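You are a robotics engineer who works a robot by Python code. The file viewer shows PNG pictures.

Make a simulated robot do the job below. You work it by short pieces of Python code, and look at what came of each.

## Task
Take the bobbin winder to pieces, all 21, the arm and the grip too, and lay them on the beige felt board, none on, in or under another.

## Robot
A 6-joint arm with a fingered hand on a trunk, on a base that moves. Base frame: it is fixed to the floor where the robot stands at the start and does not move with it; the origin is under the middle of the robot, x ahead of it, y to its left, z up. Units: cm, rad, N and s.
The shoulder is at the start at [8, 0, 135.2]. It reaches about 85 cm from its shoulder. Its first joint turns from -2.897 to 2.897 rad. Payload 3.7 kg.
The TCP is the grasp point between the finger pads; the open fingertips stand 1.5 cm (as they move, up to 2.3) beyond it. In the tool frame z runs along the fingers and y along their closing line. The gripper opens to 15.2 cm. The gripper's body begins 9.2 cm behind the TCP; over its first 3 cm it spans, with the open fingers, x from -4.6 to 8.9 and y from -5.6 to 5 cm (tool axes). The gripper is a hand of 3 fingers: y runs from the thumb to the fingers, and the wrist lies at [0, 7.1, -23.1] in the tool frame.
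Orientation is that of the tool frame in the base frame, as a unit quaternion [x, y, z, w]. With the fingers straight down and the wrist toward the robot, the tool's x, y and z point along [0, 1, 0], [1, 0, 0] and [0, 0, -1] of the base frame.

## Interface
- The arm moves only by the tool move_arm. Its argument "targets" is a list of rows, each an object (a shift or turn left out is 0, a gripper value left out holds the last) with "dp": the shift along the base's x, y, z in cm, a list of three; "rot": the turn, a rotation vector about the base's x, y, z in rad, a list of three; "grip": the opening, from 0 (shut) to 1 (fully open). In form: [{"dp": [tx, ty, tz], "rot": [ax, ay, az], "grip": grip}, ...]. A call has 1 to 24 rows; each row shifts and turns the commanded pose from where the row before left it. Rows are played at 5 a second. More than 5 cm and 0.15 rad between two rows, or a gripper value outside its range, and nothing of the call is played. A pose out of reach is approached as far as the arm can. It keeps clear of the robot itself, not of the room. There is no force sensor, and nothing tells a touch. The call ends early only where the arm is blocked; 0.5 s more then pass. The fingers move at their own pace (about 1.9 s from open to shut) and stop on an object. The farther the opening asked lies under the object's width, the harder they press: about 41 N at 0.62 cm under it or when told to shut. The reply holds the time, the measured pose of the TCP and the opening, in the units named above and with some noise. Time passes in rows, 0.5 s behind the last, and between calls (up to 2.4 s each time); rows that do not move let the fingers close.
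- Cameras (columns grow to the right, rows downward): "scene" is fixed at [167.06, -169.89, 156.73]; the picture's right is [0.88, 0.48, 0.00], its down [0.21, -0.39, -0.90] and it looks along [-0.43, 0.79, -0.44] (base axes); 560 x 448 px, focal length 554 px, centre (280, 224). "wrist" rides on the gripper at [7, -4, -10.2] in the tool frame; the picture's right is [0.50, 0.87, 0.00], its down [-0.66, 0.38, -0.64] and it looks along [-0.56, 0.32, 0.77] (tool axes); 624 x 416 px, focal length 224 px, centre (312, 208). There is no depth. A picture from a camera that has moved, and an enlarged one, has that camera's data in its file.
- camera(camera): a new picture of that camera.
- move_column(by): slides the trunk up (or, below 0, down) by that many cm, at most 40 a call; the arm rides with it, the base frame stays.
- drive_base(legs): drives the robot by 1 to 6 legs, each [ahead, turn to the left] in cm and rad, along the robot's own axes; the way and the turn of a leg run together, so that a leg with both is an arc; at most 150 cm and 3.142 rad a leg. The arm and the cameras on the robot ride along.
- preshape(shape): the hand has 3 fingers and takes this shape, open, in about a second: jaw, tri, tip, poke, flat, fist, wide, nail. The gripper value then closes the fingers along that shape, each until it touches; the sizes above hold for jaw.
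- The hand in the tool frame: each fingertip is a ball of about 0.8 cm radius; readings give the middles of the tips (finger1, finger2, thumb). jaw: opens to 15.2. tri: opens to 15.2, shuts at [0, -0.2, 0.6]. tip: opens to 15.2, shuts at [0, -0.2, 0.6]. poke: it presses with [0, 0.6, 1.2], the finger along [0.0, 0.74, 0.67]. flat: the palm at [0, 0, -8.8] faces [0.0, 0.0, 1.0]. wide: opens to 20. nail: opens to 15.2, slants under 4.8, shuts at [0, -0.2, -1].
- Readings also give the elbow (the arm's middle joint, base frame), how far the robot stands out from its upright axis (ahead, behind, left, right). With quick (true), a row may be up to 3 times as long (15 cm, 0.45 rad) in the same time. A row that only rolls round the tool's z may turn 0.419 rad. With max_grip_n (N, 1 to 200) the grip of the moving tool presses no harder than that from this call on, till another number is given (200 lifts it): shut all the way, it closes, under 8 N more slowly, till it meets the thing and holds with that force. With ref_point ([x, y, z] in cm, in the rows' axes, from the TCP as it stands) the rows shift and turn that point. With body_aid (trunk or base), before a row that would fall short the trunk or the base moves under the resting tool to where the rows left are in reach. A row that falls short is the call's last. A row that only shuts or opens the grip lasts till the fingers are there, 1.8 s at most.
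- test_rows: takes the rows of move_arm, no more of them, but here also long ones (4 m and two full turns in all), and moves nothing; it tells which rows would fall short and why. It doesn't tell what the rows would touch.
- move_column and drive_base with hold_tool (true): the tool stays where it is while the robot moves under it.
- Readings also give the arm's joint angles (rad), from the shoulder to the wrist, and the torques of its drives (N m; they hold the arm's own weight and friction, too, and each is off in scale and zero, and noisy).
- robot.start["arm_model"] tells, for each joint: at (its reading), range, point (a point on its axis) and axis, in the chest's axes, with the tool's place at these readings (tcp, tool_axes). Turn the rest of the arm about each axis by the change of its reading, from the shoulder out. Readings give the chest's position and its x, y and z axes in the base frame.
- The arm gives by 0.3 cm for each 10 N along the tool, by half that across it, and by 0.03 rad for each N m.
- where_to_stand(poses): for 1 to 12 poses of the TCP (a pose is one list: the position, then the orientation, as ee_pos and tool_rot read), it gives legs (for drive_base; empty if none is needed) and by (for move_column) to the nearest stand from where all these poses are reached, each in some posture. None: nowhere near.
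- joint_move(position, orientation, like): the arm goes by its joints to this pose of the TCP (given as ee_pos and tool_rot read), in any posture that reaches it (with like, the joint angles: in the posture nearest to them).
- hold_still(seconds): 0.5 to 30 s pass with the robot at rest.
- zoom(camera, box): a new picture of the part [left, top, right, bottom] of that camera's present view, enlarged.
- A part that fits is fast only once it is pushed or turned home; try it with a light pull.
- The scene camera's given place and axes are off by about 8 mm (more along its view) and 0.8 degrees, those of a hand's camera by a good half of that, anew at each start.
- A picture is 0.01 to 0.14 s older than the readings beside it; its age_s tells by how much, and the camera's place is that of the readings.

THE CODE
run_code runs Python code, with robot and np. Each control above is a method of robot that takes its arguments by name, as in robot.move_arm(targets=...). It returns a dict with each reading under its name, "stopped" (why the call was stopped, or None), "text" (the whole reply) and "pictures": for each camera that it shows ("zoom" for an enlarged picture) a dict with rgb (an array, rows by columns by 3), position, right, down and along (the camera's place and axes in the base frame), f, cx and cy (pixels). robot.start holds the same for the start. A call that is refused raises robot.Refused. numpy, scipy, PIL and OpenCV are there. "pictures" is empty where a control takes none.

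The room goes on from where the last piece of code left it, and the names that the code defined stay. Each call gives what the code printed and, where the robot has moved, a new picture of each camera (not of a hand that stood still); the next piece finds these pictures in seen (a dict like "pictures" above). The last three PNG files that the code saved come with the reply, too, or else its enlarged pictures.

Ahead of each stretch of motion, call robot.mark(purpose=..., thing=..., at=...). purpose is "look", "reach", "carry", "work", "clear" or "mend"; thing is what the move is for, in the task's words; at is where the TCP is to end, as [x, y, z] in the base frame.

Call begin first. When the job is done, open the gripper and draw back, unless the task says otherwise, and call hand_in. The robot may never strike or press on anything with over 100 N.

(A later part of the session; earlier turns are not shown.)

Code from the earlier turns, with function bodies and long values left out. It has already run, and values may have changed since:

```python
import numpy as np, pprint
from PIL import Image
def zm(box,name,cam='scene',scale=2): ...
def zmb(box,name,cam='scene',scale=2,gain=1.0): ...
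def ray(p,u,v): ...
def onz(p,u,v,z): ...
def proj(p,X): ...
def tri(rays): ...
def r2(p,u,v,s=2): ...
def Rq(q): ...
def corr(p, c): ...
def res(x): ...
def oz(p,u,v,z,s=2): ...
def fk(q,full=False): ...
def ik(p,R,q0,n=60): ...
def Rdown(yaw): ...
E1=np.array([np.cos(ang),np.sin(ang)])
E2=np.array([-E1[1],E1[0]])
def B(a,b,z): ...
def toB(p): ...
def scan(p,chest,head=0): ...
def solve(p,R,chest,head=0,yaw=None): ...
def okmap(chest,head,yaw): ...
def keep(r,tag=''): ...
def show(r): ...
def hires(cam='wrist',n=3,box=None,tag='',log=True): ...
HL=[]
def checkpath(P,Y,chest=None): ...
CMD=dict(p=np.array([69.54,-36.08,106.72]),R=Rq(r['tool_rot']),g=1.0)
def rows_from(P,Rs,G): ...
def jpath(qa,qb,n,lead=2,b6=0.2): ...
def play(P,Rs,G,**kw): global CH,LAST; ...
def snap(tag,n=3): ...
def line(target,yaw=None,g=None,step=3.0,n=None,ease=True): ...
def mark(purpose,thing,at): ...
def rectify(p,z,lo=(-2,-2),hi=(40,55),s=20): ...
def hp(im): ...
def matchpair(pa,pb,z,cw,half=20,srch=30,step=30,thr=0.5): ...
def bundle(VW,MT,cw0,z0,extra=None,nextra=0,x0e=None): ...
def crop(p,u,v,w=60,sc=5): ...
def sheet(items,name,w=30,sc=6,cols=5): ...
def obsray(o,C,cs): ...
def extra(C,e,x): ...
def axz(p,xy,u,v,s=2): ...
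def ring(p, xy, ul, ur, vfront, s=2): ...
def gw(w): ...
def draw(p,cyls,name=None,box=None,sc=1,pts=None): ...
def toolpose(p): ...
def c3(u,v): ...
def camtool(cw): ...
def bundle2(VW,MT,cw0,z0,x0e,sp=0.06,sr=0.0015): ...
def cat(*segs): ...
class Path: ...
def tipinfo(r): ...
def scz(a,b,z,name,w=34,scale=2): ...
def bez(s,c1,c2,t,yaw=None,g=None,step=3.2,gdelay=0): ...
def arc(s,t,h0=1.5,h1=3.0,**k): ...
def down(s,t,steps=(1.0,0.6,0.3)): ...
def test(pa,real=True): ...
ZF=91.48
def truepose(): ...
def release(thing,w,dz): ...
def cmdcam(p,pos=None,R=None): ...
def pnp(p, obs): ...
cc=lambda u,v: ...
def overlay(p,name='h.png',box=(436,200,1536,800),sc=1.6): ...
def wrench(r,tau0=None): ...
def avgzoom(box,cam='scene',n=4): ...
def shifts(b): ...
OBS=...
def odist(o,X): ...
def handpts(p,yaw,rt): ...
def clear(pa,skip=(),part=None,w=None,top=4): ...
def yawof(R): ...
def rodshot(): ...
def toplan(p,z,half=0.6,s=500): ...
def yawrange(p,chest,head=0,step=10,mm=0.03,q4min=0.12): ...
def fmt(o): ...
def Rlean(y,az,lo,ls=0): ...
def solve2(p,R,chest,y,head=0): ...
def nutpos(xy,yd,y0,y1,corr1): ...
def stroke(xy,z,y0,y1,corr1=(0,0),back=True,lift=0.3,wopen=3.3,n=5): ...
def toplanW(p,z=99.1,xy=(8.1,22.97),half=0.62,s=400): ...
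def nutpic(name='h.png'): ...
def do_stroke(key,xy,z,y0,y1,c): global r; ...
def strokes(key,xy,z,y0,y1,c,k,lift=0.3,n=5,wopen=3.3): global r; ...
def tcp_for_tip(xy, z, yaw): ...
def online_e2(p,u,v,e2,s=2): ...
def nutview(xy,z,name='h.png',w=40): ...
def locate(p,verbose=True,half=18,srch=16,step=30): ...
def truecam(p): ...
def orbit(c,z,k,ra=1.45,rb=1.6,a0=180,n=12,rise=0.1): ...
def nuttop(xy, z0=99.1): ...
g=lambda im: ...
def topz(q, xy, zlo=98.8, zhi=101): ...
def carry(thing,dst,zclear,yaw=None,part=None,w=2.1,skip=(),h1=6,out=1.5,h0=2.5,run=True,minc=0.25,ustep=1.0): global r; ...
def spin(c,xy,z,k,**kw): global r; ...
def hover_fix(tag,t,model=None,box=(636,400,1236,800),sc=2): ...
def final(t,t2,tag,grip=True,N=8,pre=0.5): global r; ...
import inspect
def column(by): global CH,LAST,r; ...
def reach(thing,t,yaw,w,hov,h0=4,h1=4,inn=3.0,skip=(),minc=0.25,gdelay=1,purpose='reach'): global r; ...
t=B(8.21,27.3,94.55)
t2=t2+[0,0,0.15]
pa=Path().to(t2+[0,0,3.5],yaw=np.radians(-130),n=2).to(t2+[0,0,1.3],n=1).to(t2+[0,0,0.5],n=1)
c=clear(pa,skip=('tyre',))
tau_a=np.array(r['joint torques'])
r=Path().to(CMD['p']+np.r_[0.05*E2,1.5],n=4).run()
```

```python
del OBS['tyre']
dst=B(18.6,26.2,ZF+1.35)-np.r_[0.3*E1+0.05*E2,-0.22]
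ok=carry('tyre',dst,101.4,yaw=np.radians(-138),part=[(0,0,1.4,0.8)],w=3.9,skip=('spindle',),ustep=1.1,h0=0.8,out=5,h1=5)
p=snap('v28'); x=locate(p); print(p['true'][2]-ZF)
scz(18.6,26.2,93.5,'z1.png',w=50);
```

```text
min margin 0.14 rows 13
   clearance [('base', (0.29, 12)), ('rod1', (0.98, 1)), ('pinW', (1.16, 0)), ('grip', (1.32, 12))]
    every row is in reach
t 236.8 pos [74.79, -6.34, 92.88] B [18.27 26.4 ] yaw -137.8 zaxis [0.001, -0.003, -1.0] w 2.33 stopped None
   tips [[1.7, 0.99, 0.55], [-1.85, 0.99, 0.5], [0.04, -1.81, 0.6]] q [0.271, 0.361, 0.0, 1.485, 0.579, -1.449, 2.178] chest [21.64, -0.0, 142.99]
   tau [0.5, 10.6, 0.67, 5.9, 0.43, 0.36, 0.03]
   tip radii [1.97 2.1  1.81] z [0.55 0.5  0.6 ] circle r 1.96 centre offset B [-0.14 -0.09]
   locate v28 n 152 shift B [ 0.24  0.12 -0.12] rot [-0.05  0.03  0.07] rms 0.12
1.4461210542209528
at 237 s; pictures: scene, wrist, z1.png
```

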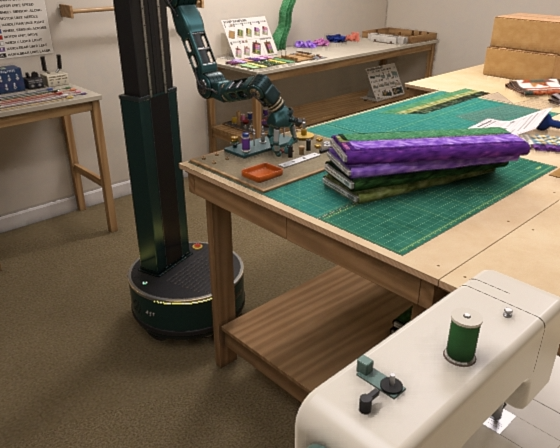

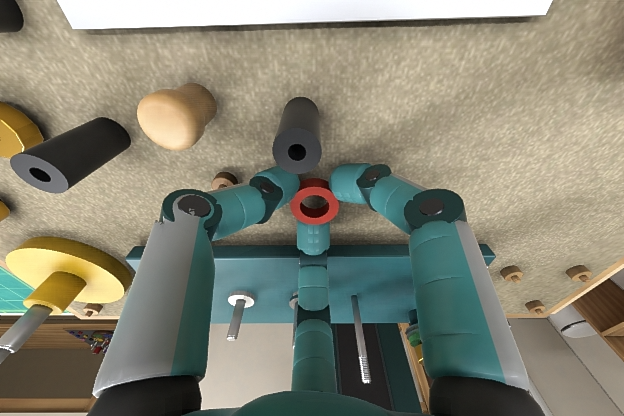

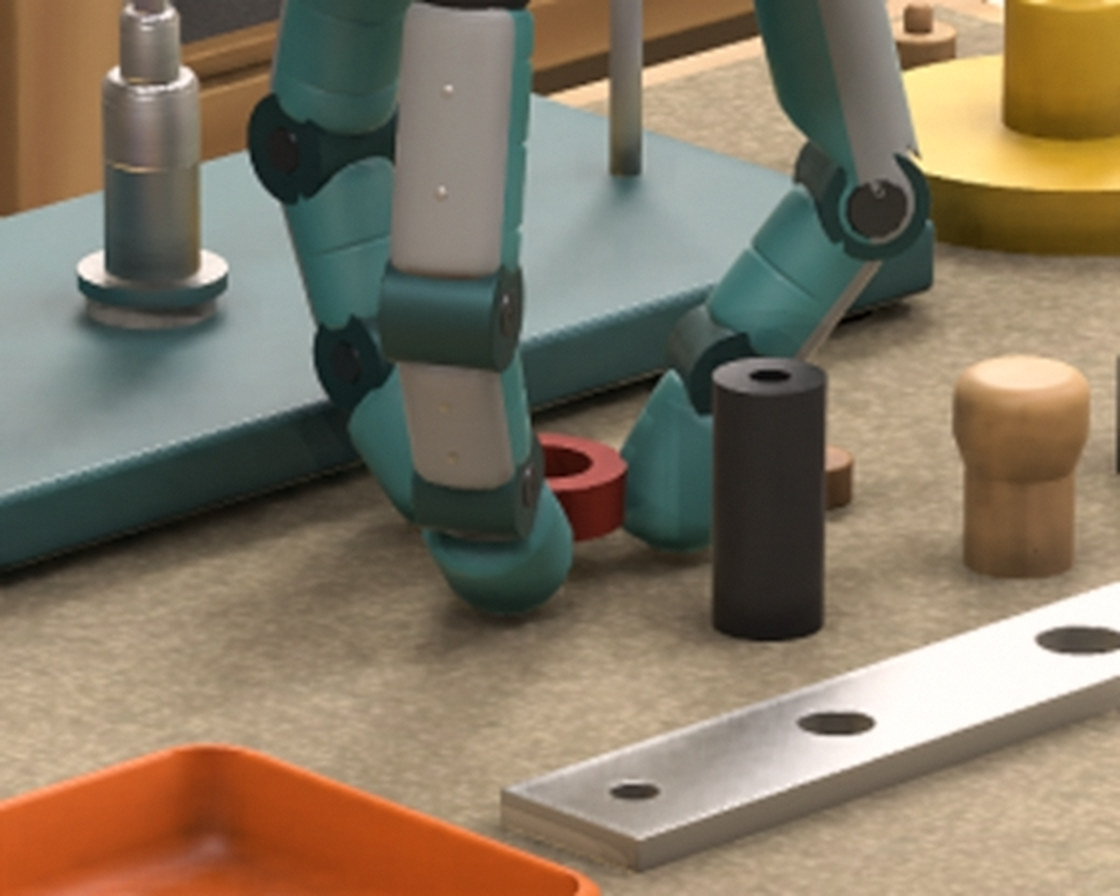

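```python
def putdown(thing,w,dz,lower=0):
    t=CMD['p']+[0,0,dz-lower]; pa=Path()
    if lower: pa.up(-lower,n=1)
    mark('clear',thing,t)
    return pa.grip(gw(w)).to(t,n=max(1,int(np.ceil(dz/2.2)))).run()
r=putdown('tyre',3.6,2.4,lower=0.12); OBS['tyrep']=[('c',18.4,26.2,1.4,92.4)]
t=B(8.21,27.3,96.4)
if reach('spindle',t,np.radians(-136),3.0,4.9,h0=6,h1=3.5,inn=2.5):
    t2,p=hover_fix('v29',t,[(8.21,27.3,99.4,0.25),(8.21,27.3,97.0,0.8),(8.21,27.3,93.75,1.27)],box=(536,300,1336,800),sc=1.6)
    t2=t2+[0,0,0.1]
    pa=Path().to(t2+[0,0,1.9],step=2.2).down(t2); clear(pa,skip=('spindle',))
scz(18.6,26.2,93.5,'z1.png',w=50);
```

```text
min margin 0.17 rows 5
   clearance [('spindle', (1.64, 4)), ('base', (1.7, 0)), ('tyrep', (1.81, 0)), ('p1p', (1.88, 0))]
    every row is in reach
t 240.4 pos [65.51, -2.09, 101.52] B [ 8.16 27.82] yaw -135.8 zaxis [-0.002, 0.001, -1.0] w 3.05 stopped None
   tips [[2.0, 1.27, 0.57], [-2.01, 1.08, 0.51], [-0.05, -2.29, 0.61]] q [0.227, 0.183, 0.0, 2.105, 0.59, -1.813, 2.431] chest [21.63, 0.01, 142.99]
   tau [0.31, 7.98, 0.63, 4.8, 0.33, 0.41, 0.06]
   locate v29 n 106 shift B [0.44 0.28 0.01] rot [-0.01  0.03 -0.06] rms 0.14
   clearance [('rod1', (0.39, 4)), ('pinW', (1.78, 4)), ('base', (2.04, 4)), ('washW', (2.72, 4))]
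at 240 s; pictures: scene, wrist, h.png, z1.png
```

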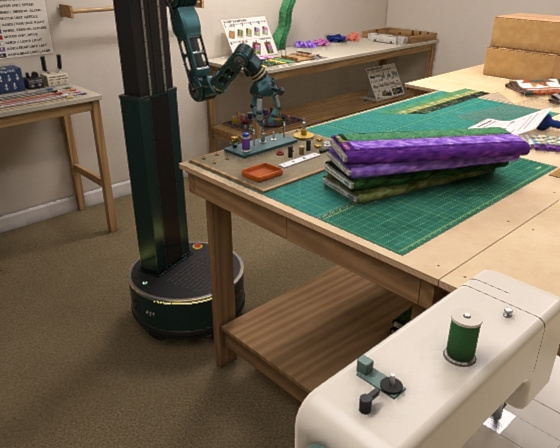

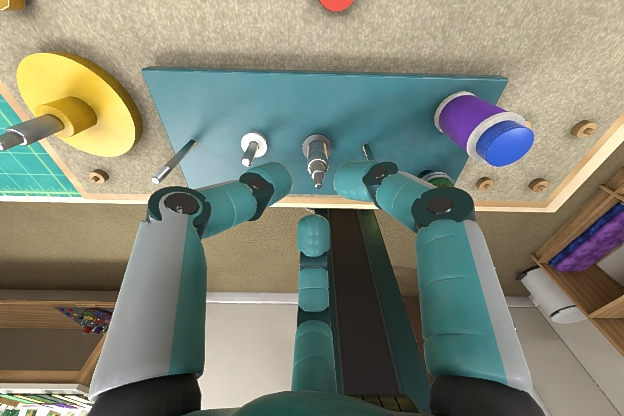

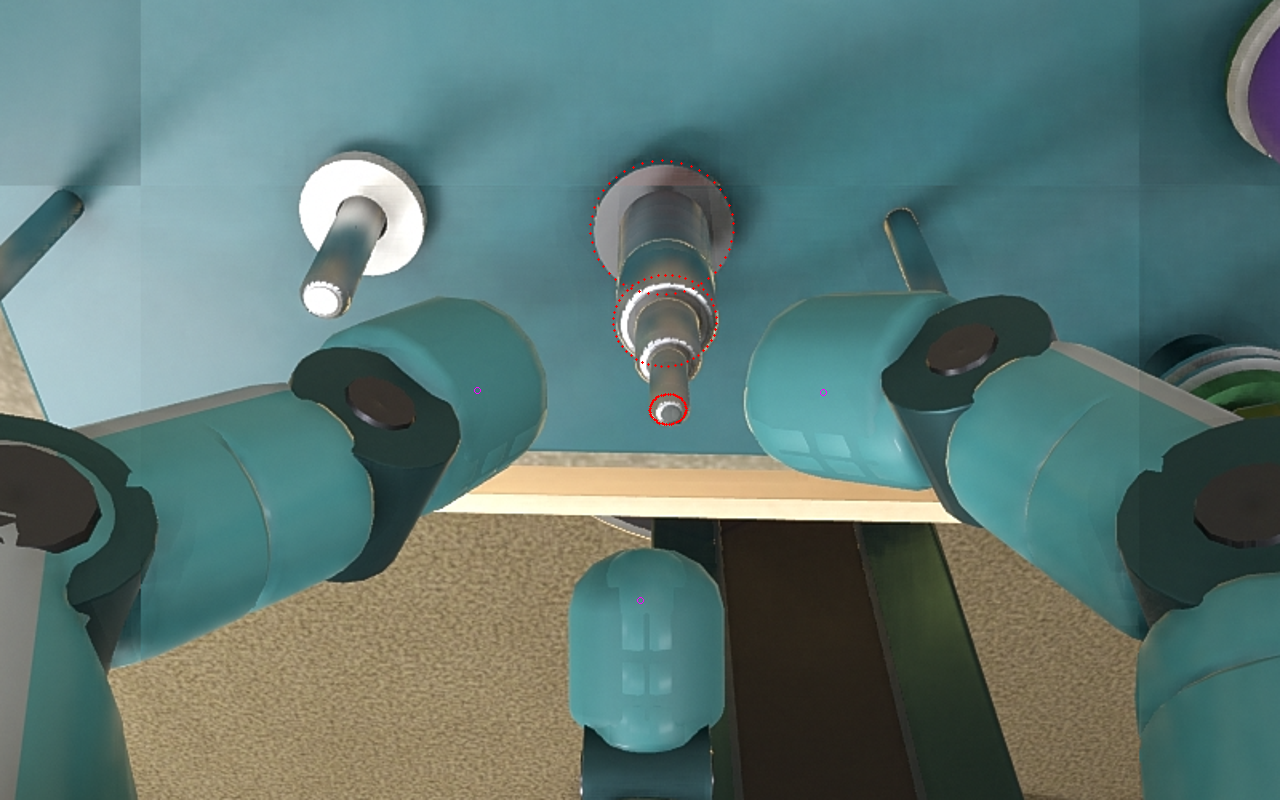

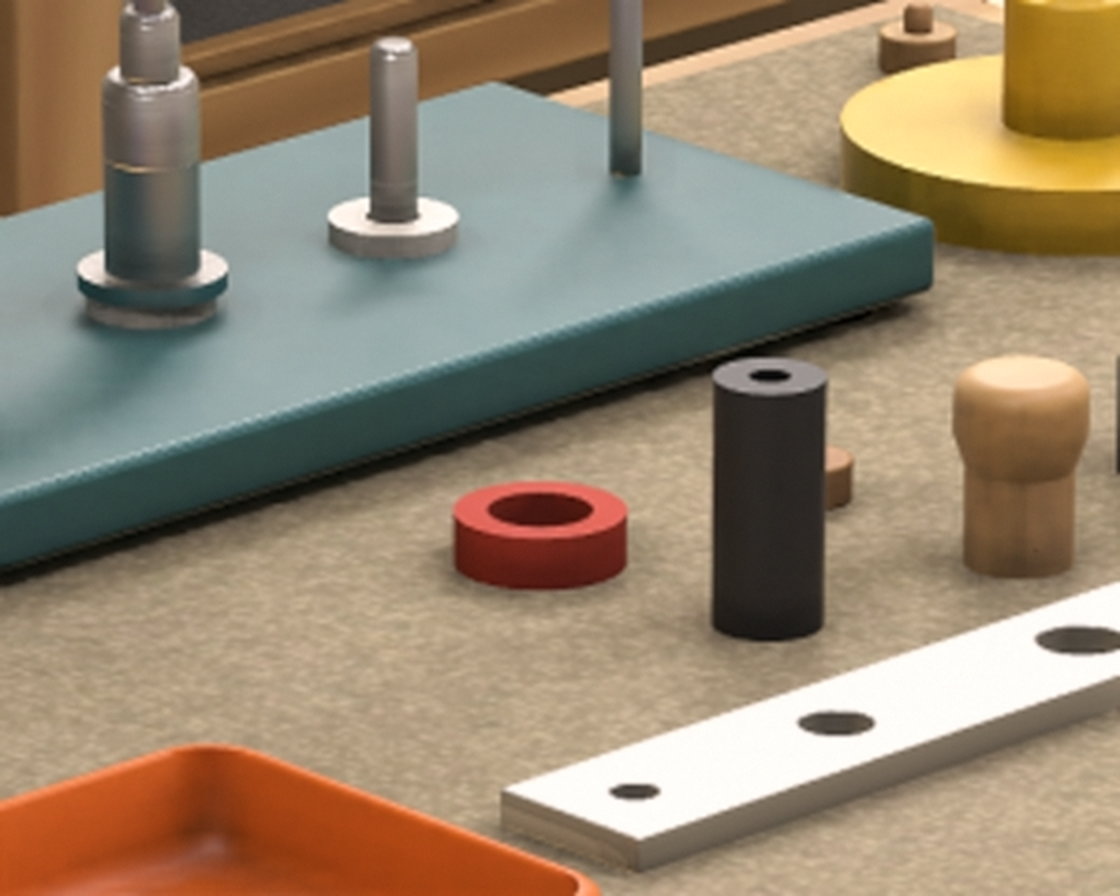

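```python
t2=t-np.r_[0.33*E1+0.2*E2,-0.17]
pa=Path().to(t2+[0,0,1.9],yaw=np.radians(-131),step=2.2).down(t2); clear(pa,skip=('spindle',))
r=pa.grip(0).run(max_grip_n=10); show(r); tipinfo(r)
p=snap('v30'); x=locate(p); zg=p['true'][2]; print(zg)
mark('work','spindle',CMD['p']+[0,0,4.2]); r=Path().up(0.5,n=1).up(3.7,n=4).run(); show(r); tipinfo(r)
scz(8.2,27.3,97,'z1.png',w=40);
```

```text
clearance [('rod1', (0.84, 2)), ('pinW', (1.59, 4)), ('base', (2.12, 4)), ('washW', (2.65, 4))]
t 243.4 pos [65.16, -2.35, 96.48] B [ 7.9  27.47] yaw -130.9 zaxis [-0.004, 0.001, -1.0] w 1.15 stopped None
   tips [[1.15, 0.7, 0.67], [-1.17, 0.71, 0.58], [0.01, -1.26, 0.6]] q [0.241, 0.117, 0.0, 1.977, 0.614, -1.703, 2.251] chest [21.66, -0.01, 142.99]
   tau [0.4, 6.64, 0.37, 5.4, 0.66, 0.26, 0.14]
   tip radii [1.35 1.37 1.26] z [0.67 0.58 0.6 ] circle r 1.32 centre offset B [-0.04 -0.05]
   locate v30 n 62 shift B [ 0.27  0.31 -0.12] rot [-0.06  0.24 -0.13] rms 0.18
96.45140862911798
t 244.8 pos [65.04, -2.4, 100.72] B [ 7.8  27.39] yaw -130.9 zaxis [-0.004, 0.001, -1.0] w 1.21 stopped None
   tips [[1.15, 0.7, 0.67], [-1.15, 0.7, 0.48], [0.01, -1.26, 0.6]] q [0.244, 0.173, 0.0, 2.08, 0.635, -1.834, 2.344] chest [21.65, -0.0, 142.99]
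   tau [0.9, 8.53, 0.47, 4.92, 0.42, 0.4, 0.09]
   tip radii [1.35 1.35 1.26] z [0.67 0.48 0.6 ] circle r 1.32 centre offset B [-0.02 -0.05]
at 245 s; pictures: scene, wrist, z1.png
```

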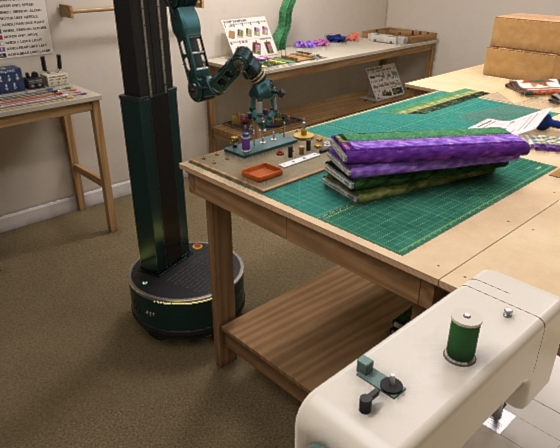

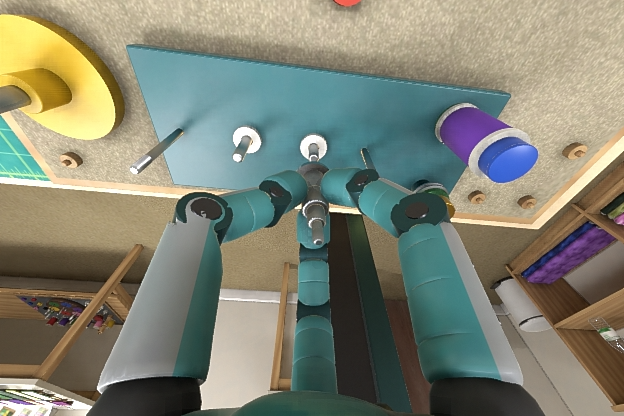

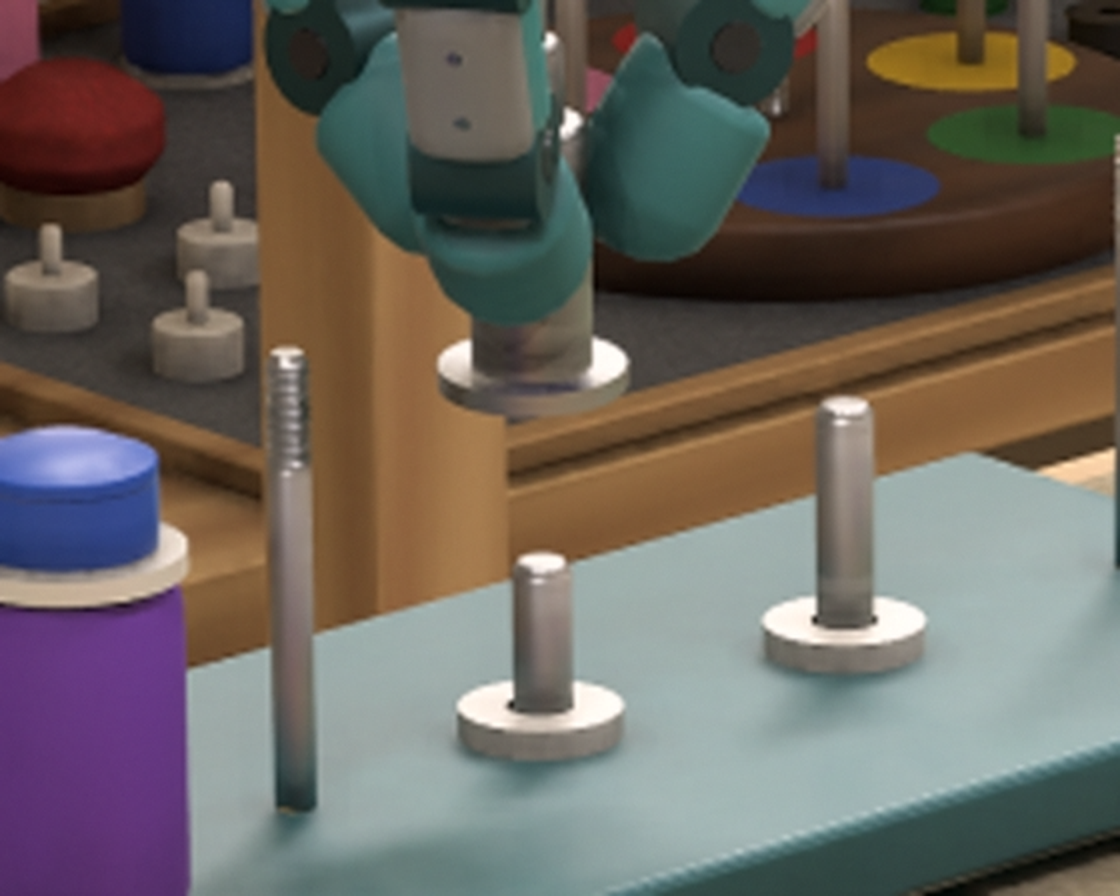

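```python
del OBS['spindle']; OBS['pinS']=[('c',8.21,27.3,0.4,95.5)]; OBS['washS']=[('c',8.21,27.3,1.1,93.45)]
dst=B(18.0,42.6,ZF+3.0+0.03)-np.r_[0.3*E1+0.1*E2,-0.17]
pa=Path(); pa.bez(pa.p+np.r_[6*E1+1*E2,1.5],dst+np.r_[-1.5*E2,8],dst+[0,0,1.9],yaw=np.radians(-130),step=2.8).down(dst)
test(pa); c=clear(pa,part=[(0,0,1.27,3.0)],w=3.0)
if c>0.6:
    mark('carry','spindle',dst); r=pa.run(); show(r); tipinfo(r)
    p=snap('v31'); x=locate(p); print(p['true'][2]-ZF if x is not None else None)
    scz(18,42.6,94,'z1.png',w=50);
```

```text
margins [0.18, 0.21, 0.26, 0.32, 0.39, 0.47, 0.55, 0.61, 0.62, 0.63, 0.64]
every row is in reach
   clearance [('n2p', (1.12, 10)), ('rod1', (1.57, 0)), ('p2p', (1.67, 10)), ('wheelp', (2.01, 10))]
t 247.5 pos [79.04, 9.47, 94.67] B [17.82 42.77] yaw -129.8 zaxis [0.002, -0.001, -1.0] w 1.18 stopped None
   tips [[1.15, 0.7, 0.67], [-1.23, 0.7, 0.58], [0.01, -1.26, 0.6]] q [-0.093, 0.48, 0.0, 1.353, 0.485, -1.325, 2.361] chest [21.64, 0.01, 142.99]
   tau [0.59, 12.42, 0.44, 5.57, 0.42, 0.44, 0.01]
   tip radii [1.35 1.42 1.26] z [0.67 0.58 0.6 ] circle r 1.34 centre offset B [-0.07 -0.06]
   locate v31 n 56 shift B [ 0.4   0.18 -0.03] rot [-0.11 -0.08 -0.1 ] rms 0.11
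3.1749248915523367
at 247 s; pictures: scene, wrist, z1.png
```

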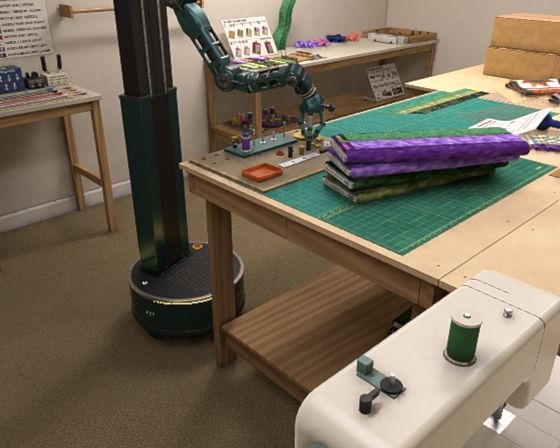

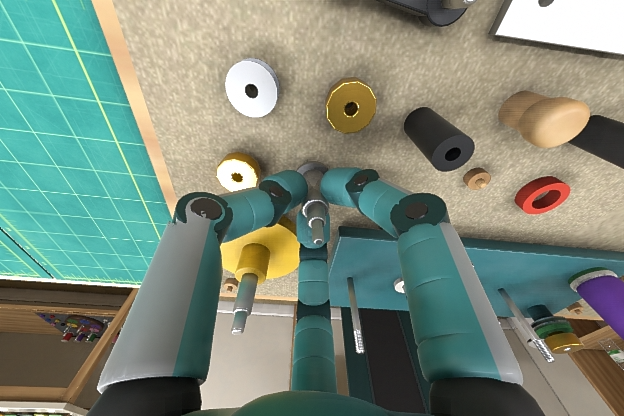

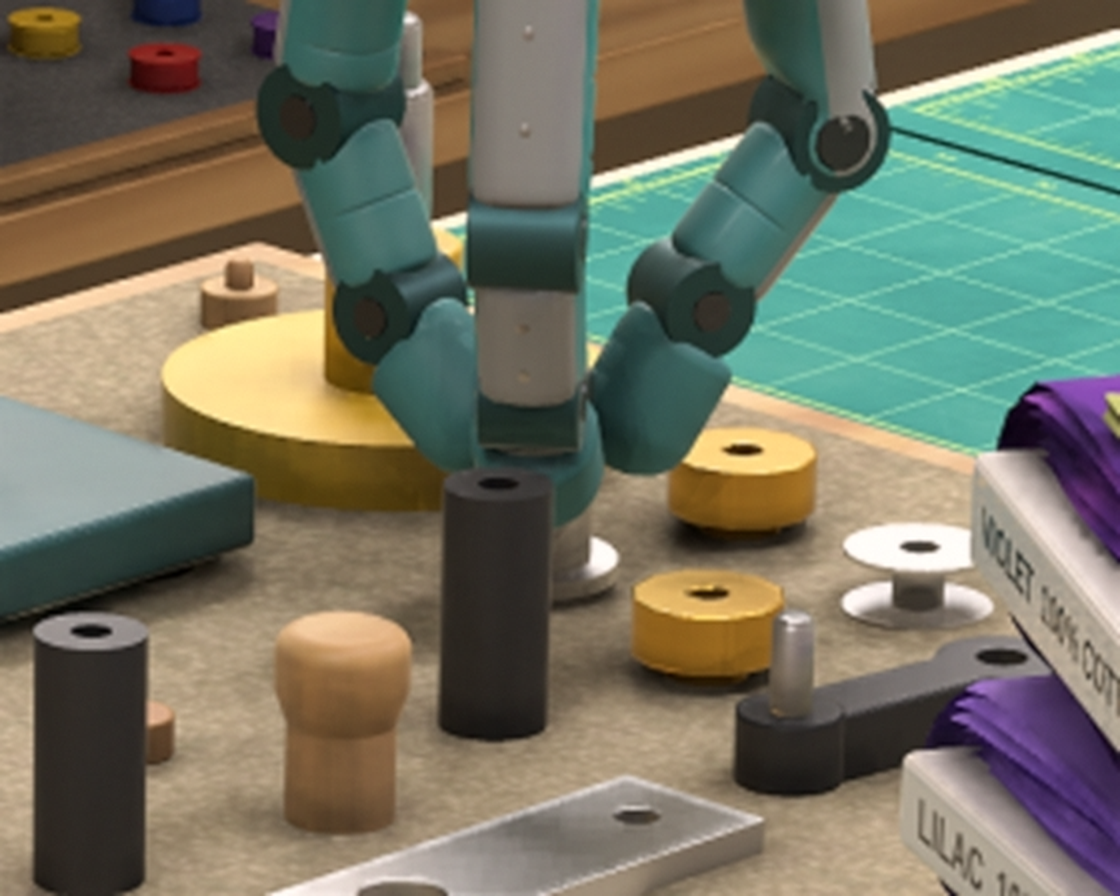

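```python
r=putdown('spindle',3.0,4.9,lower=0.17); OBS['spindlep']=[('c',18.05,42.65,0.3,97.45),('c',18.05,42.65,0.8,95.1),('c',18.05,42.65,1.27,91.8)]
t=B(11.15,16.55,99.8); Y2=np.radians(-165)
if reach('cap',t,Y2,3.6,2.4,h0=3,h1=2.5,inn=4):
    t2,p=hover_fix('v32',t,[(11.15,16.55,99.7,1.2),(11.15,16.55,98.65,1.55)],box=(536,300,1336,800),sc=1.6)
scz(18,42.6,94,'z1.png',w=50);
```

```text
min margin 0.25 rows 9
   clearance [('spindlep', (1.41, 0)), ('cap', (1.51, 8)), ('pin', (2.18, 8)), ('spool', (2.54, 8))]
    every row is in reach
t 252.2 pos [64.86, -13.33, 102.29] B [10.76 16.86] yaw -164.7 zaxis [-0.002, 0.001, -1.0] w 3.56 stopped None
   tips [[2.18, 1.36, 0.6], [-2.27, 1.26, 0.55], [0.08, -2.57, 0.6]] q [0.492, 0.215, 0.0, 2.096, 0.466, -1.744, 2.602] chest [21.62, -0.01, 142.99]
   tau [0.31, 8.07, 0.61, 4.9, 0.26, 0.46, 0.02]
   locate v32 n 237 shift B [ 0.14  0.12 -0.11] rot [ 0.18  0.09 -0.1 ] rms 0.10
at 252 s; pictures: scene, wrist, h.png, z1.png
```

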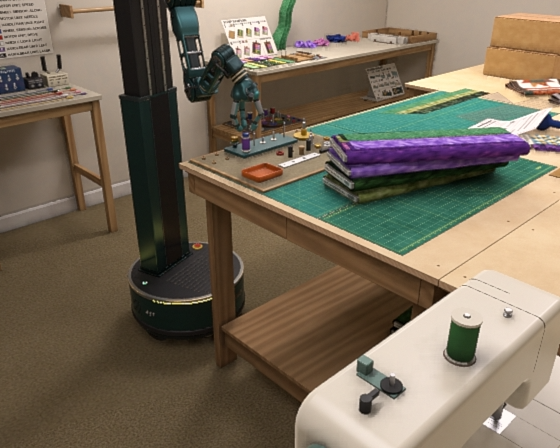

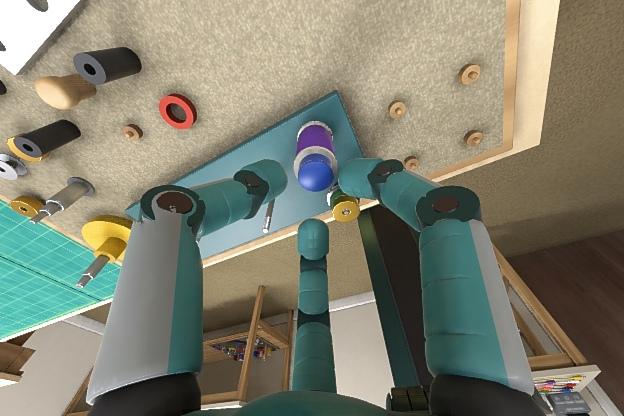

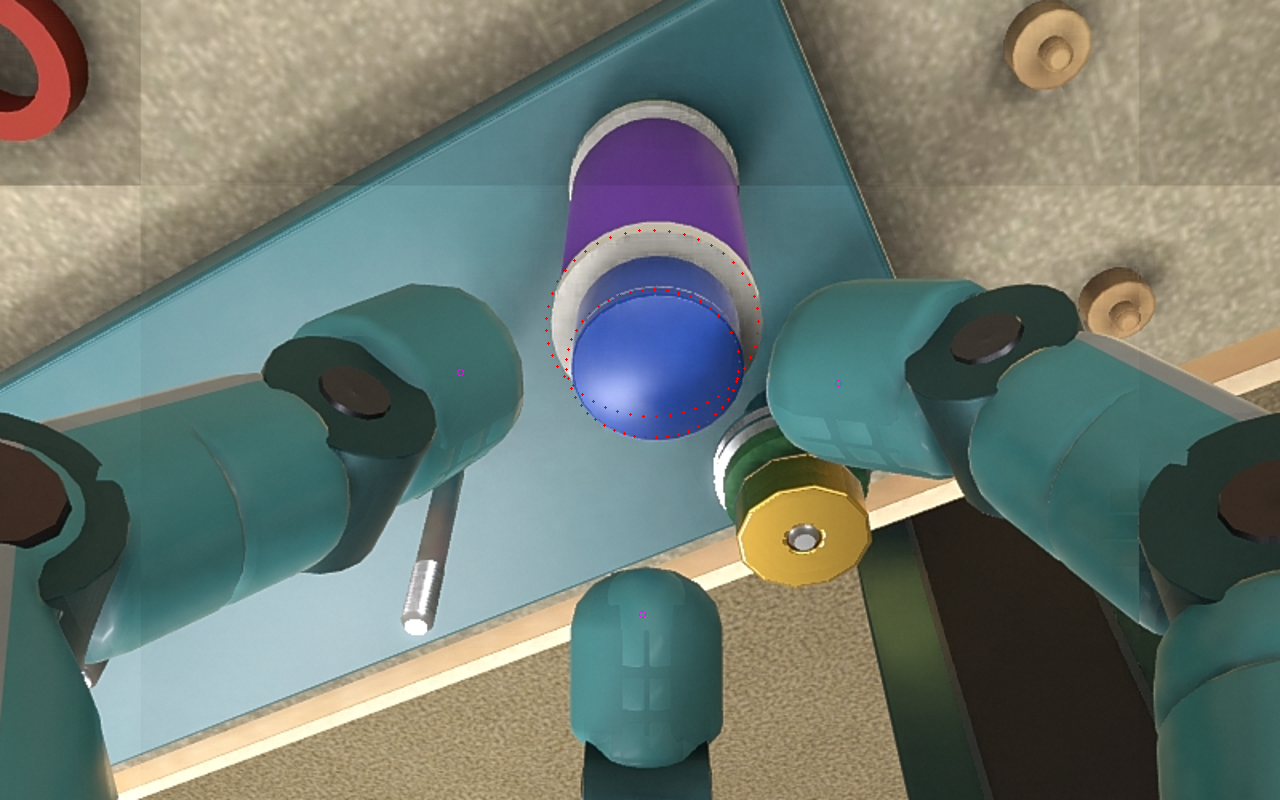

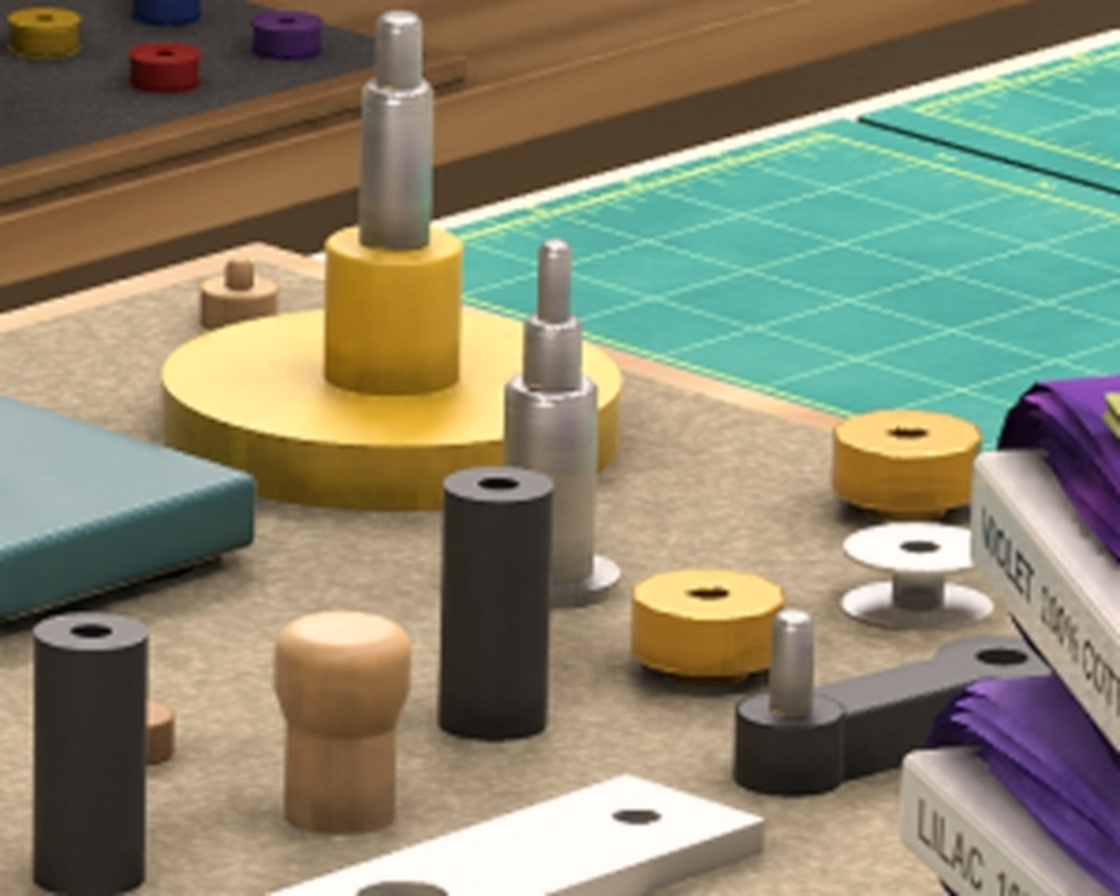

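```python
q=scz(19.7,50,92,'z1.png',w=30)
cT=truecam(p)
im=Image.fromarray(p['rgb']).crop((0,380,420,900)).resize((840,1040),Image.LANCZOS); im.save('w.png')
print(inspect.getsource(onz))
print(toB(onz(cT,(25*3,207*3),ZF+1.0)) if True else '')
```

```text
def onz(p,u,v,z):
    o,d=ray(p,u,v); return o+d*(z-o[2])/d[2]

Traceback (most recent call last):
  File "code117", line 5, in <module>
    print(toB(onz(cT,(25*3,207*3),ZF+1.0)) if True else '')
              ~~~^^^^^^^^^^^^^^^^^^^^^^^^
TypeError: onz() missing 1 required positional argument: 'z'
at 252 s; pictures: z1.png, w.png
```

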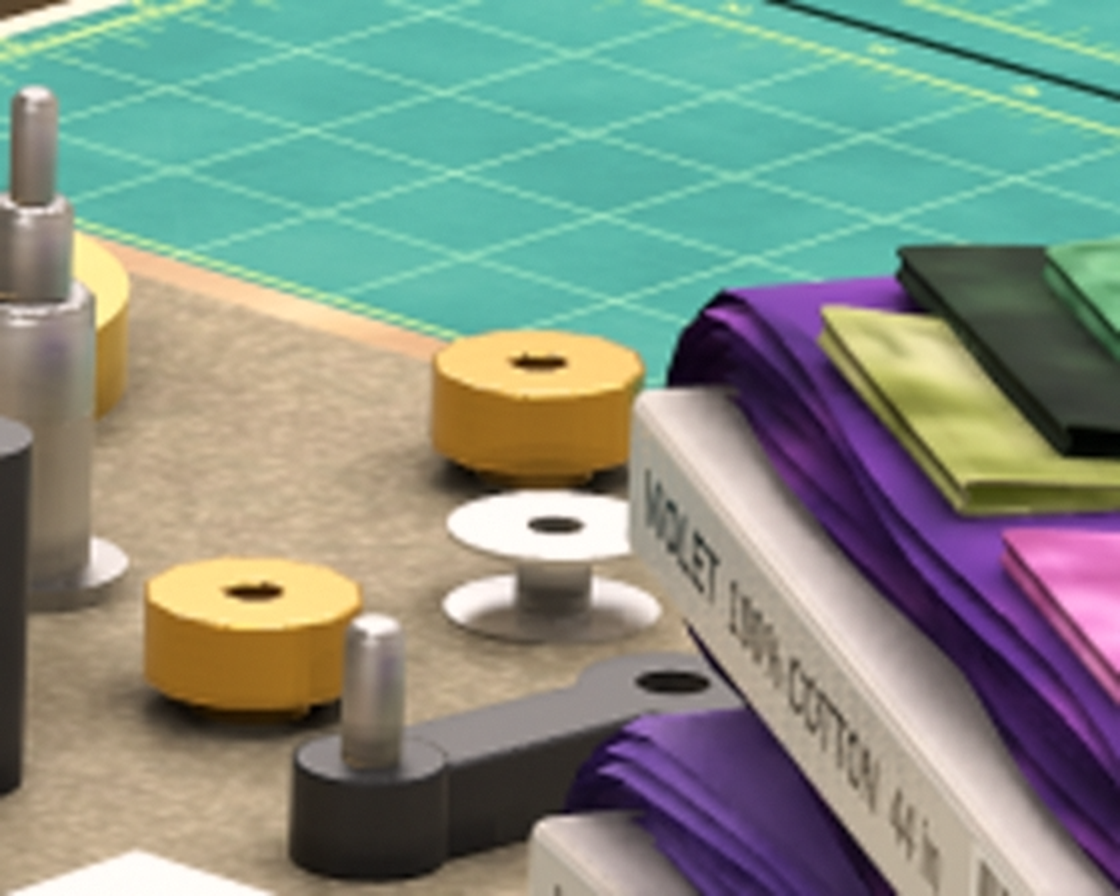

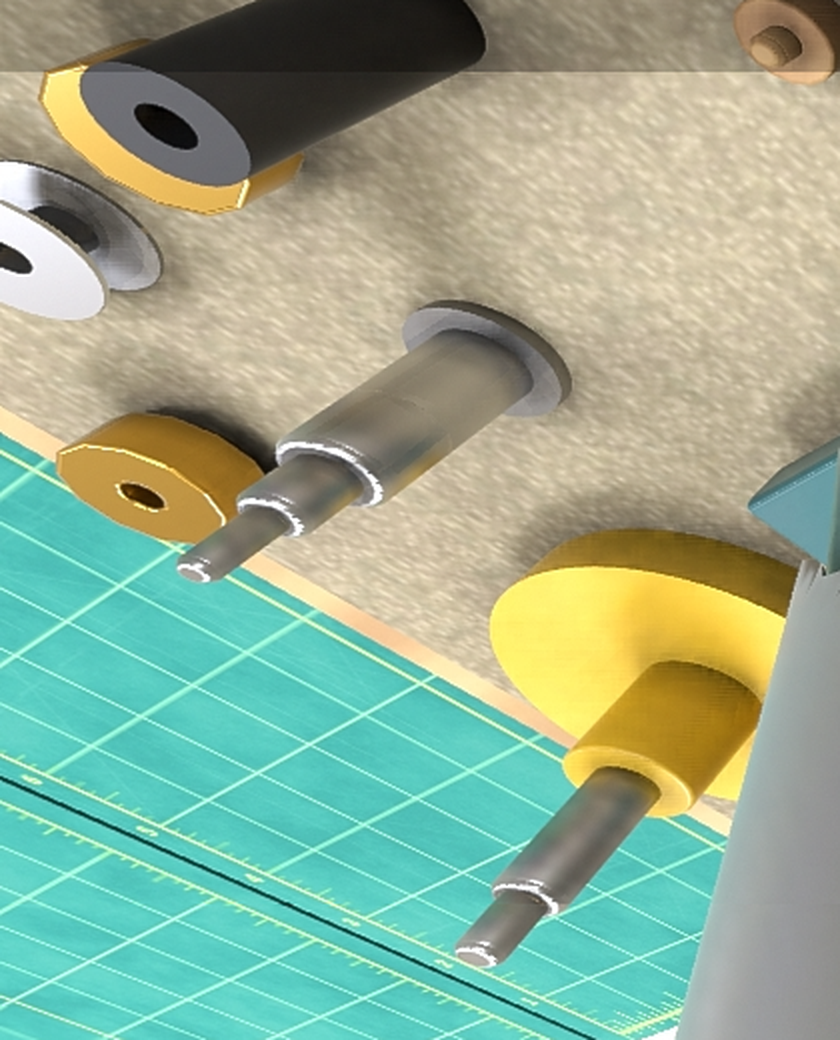

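```python
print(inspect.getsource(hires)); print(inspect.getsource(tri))
P1=tri([(cT,70,627.5),(q,538/2,361/2)]) if True else None
print(P1)
```

```text
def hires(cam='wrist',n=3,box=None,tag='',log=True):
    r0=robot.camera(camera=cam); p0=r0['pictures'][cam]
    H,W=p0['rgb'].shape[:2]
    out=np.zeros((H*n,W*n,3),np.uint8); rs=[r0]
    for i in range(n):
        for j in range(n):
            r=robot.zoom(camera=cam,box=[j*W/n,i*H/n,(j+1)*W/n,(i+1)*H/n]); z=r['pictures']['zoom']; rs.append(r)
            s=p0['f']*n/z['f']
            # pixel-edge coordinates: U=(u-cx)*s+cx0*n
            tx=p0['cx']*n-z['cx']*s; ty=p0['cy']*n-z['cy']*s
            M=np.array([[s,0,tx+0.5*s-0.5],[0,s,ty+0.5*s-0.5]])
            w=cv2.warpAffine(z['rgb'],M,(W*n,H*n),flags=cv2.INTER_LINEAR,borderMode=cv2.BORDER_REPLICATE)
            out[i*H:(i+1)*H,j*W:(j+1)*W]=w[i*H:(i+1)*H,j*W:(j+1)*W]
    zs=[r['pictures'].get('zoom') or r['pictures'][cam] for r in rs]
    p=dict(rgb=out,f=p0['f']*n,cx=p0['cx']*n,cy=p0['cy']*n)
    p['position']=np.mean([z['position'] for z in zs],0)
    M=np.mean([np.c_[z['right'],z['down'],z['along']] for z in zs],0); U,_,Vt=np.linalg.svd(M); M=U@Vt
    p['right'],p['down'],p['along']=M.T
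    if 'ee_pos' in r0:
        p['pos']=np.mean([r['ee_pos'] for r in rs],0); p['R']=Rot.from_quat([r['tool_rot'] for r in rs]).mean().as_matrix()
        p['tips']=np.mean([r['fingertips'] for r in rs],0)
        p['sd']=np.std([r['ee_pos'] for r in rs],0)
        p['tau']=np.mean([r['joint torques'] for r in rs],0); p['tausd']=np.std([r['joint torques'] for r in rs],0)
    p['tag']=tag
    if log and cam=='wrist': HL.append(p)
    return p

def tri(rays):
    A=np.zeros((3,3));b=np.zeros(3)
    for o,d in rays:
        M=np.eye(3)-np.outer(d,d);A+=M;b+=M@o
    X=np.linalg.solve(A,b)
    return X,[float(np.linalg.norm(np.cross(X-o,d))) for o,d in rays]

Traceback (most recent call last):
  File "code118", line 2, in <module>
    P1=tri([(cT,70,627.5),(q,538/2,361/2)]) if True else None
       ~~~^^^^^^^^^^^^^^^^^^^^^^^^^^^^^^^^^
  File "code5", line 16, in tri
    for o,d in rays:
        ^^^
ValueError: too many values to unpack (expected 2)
at 252 s; pictures: none, as the robot has not moved
```

```python
X,e=tri([ray(cT,70,627.5),ray(q,538/2,361/2)]); print('nut2 now',toB(X),X[2]-ZF,e)
p31=[h for h in HL if h['tag']=='v31'][-1]; c31=truecam(p31)
print('before',toB(onz(c31,237*3,177*3,X[2])), 'TCP',toB(p31['true']))
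T=p31['tips']@p31['trueR'].T+p31['true']; print([np.r_[toB(x),x[2]-ZF] for x in T])
Image.fromarray(p31['rgb']).crop((500,150,1300,750)).resize((1200,900),Image.LANCZOS).save('w.png')
```

```text
nut2 now [19.47 49.79] 1.58938295027518 [0.015177426562261658, 0.015177426562238734]
before [18.34 47.42] TCP [18.1  42.68]
[array([18.87, 41.58,  2.51]), array([16.69, 42.53,  2.59]), array([18.61, 43.83,  2.57])]
at 252 s; pictures: w.png
```

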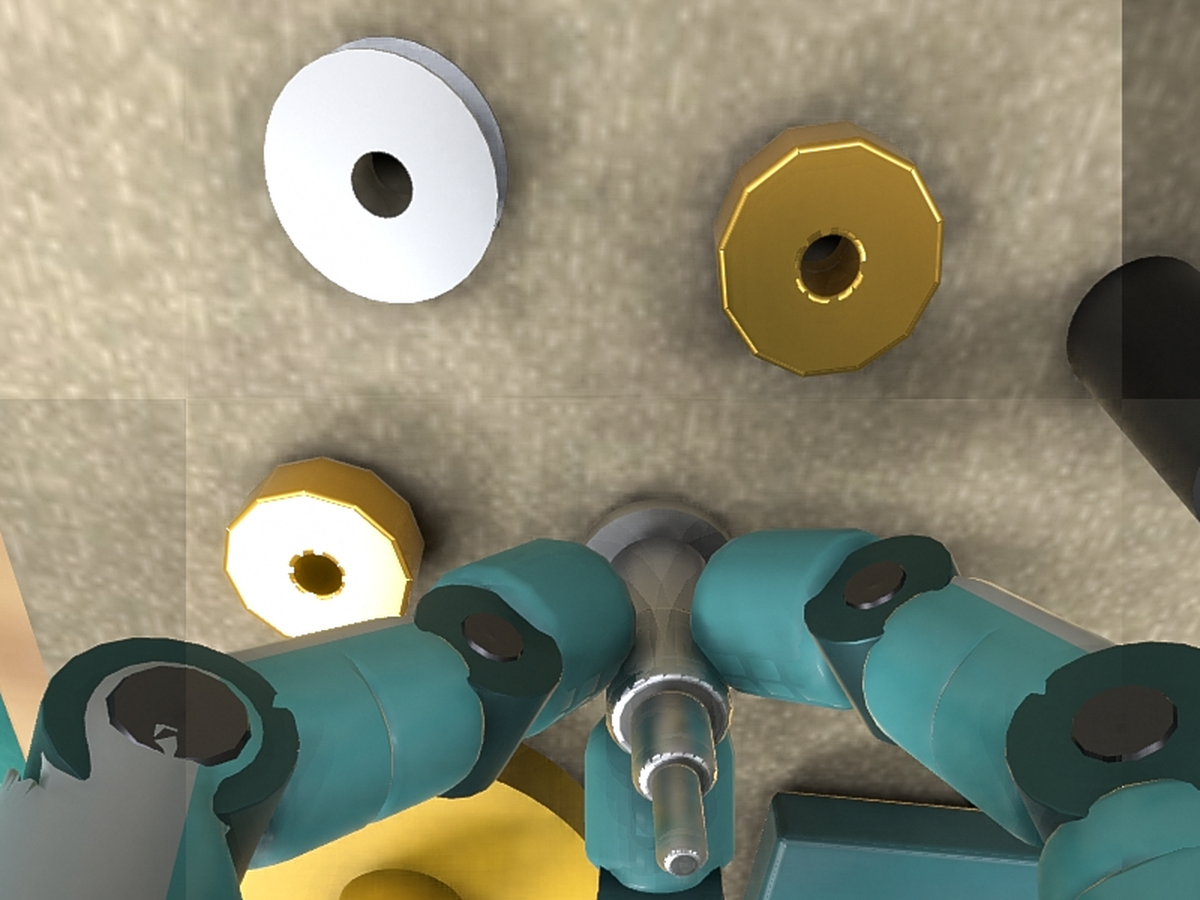

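```python
OBS['n2p']=[('c',19.47,49.79,1.3,93.1)]; OBS['n1p']=[('c',23.0,41.3,1.3,93.1)]
t=B(11.14,16.52,99.8)
mark('reach','cap',t)
r=Path().to(t2+[0,0,0.6],n=2).run(); p=snap('v33'); x=locate(p); t3=t-x[:3]
r=Path().to(t3,n=2).grip(0).run(max_grip_n=10); show(r); tipinfo(r)
scz(11.15,16.55,99,'z1.png',w=36); zm([234,140,390,244],'z2.png',cam='wrist');
```

```text
locate v33 n 229 shift B [ 0.17  0.1  -0.07] rot [ 0.09  0.21 -0.03] rms 0.09
t 255.1 pos [65.01, -13.65, 99.49] B [10.99 16.6 ] yaw -164.9 zaxis [-0.003, -0.0, -1.0] w 1.97 stopped None
   tips [[1.55, 0.9, 0.59], [-1.47, 0.9, 0.62], [-0.07, -1.68, 0.62]] q [0.494, 0.176, 0.0, 2.037, 0.459, -1.658, 2.555] chest [21.65, -0.02, 142.99]
   tau [0.32, 7.39, 0.38, 5.3, 0.43, 0.4, 0.11]
   tip radii [1.79 1.72 1.68] z [0.59 0.62 0.62] circle r 1.73 centre offset B [-0.02 -0.06]
at 255 s; pictures: scene, wrist, z1.png, z2.png
```

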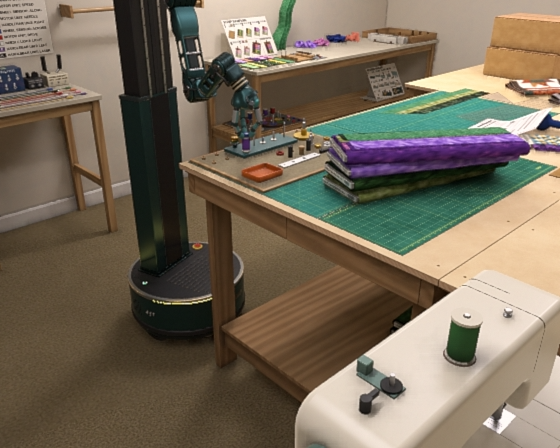

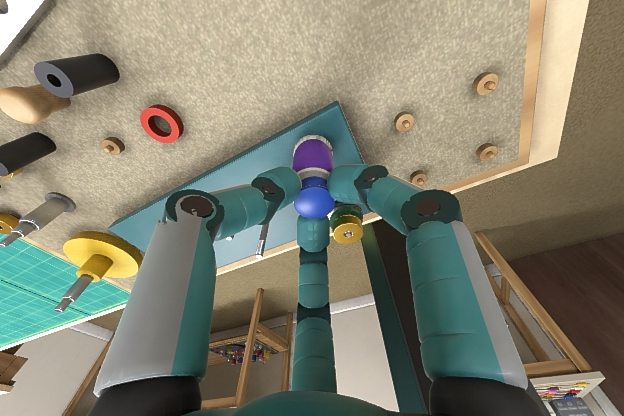

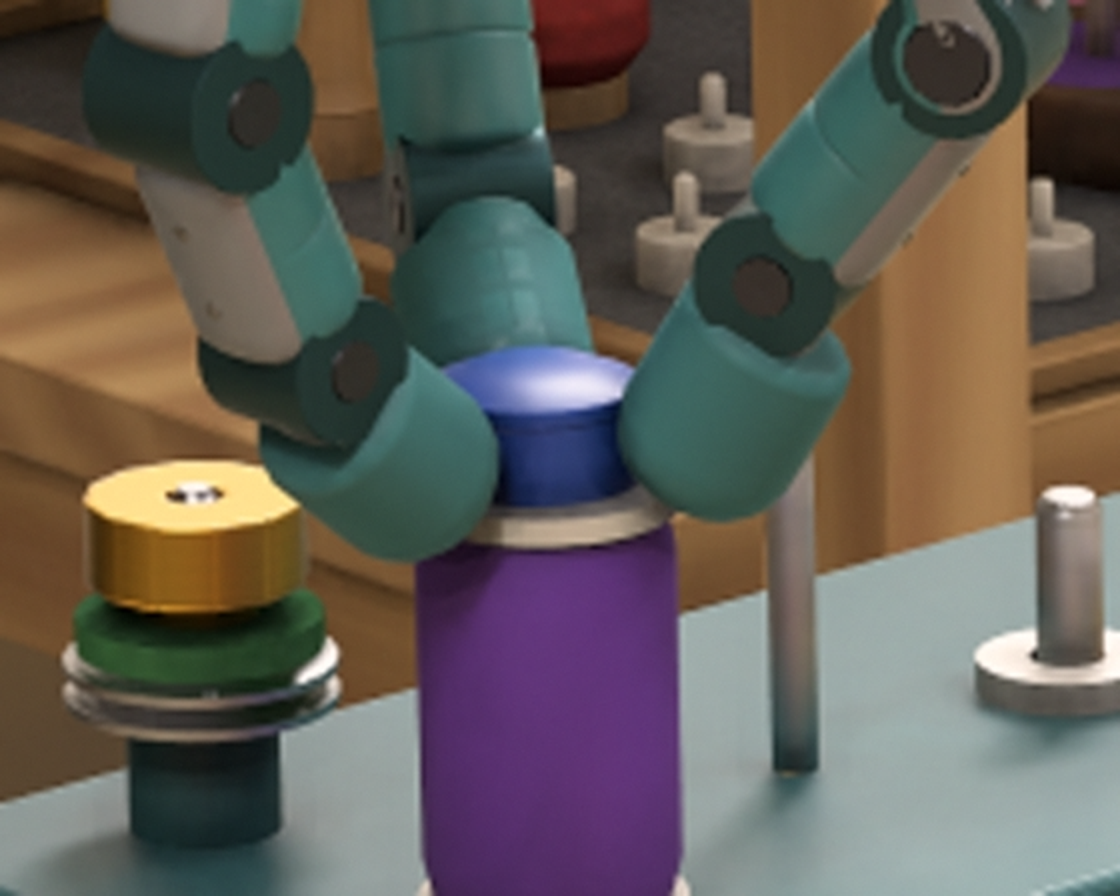

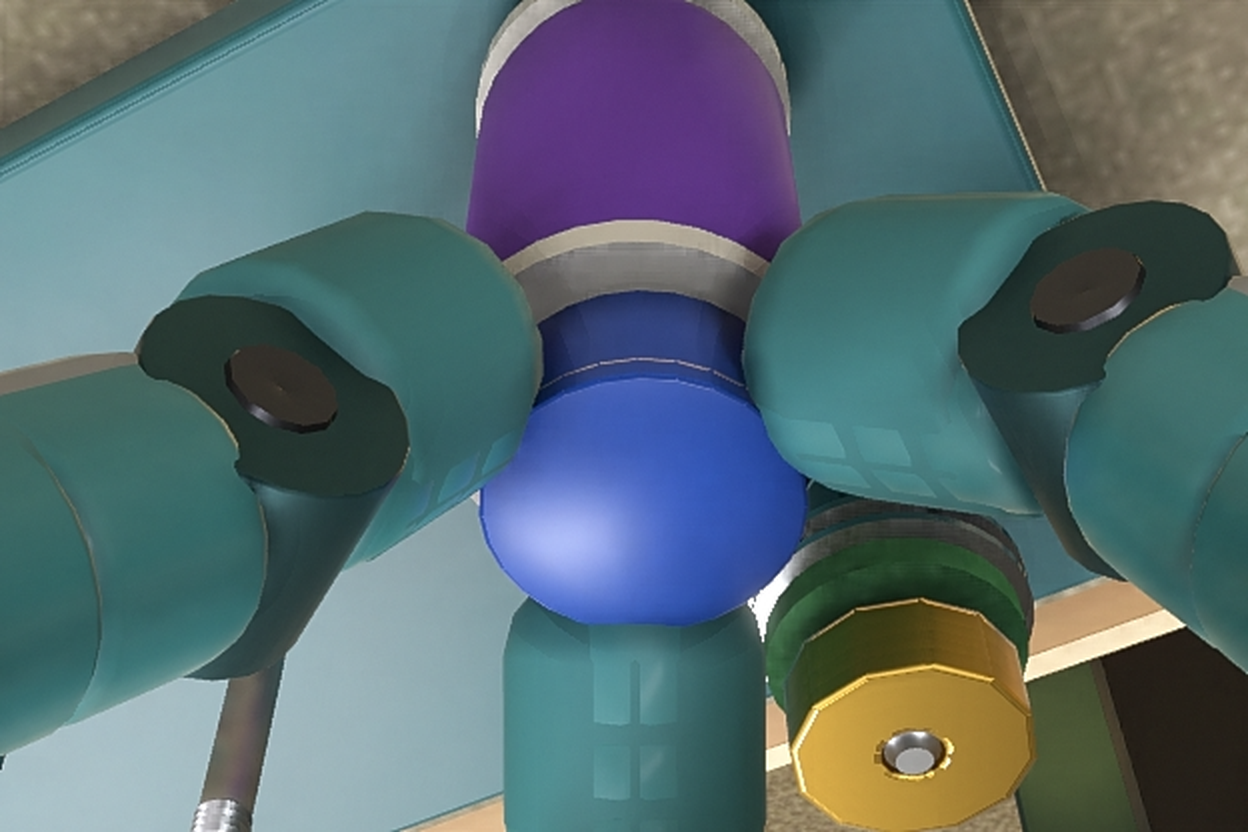

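```python
tau_a=np.array(r['joint torques'])
mark('work','cap',CMD['p']+[0,0,0.45]); r=Path().up(0.45,n=2).run(); show(r); tipinfo(r); print(wrench(r,tau_a))
scz(11.15,16.55,99,'z1.png',w=36);
```

```text
t 255.9 pos [64.97, -13.67, 99.82] B [10.96 16.57] yaw -164.9 zaxis [-0.004, 0.001, -1.0] w 1.87 stopped None
   tips [[1.55, 0.9, 0.59], [-1.6, 0.91, 0.56], [-0.07, -1.68, 0.62]] q [0.496, 0.18, 0.0, 2.04, 0.461, -1.667, 2.559] chest [21.81, -0.06, 142.93]
   tau [0.58, 10.86, 0.46, 7.35, 0.61, 0.83, 0.02]
   tip radii [1.79 1.84 1.68] z [0.59 0.56 0.62] circle r 1.77 centre offset B [-0.09 -0.02]
[ 0.67 -1.    7.58]
at 256 s; pictures: scene, wrist, z1.png
```

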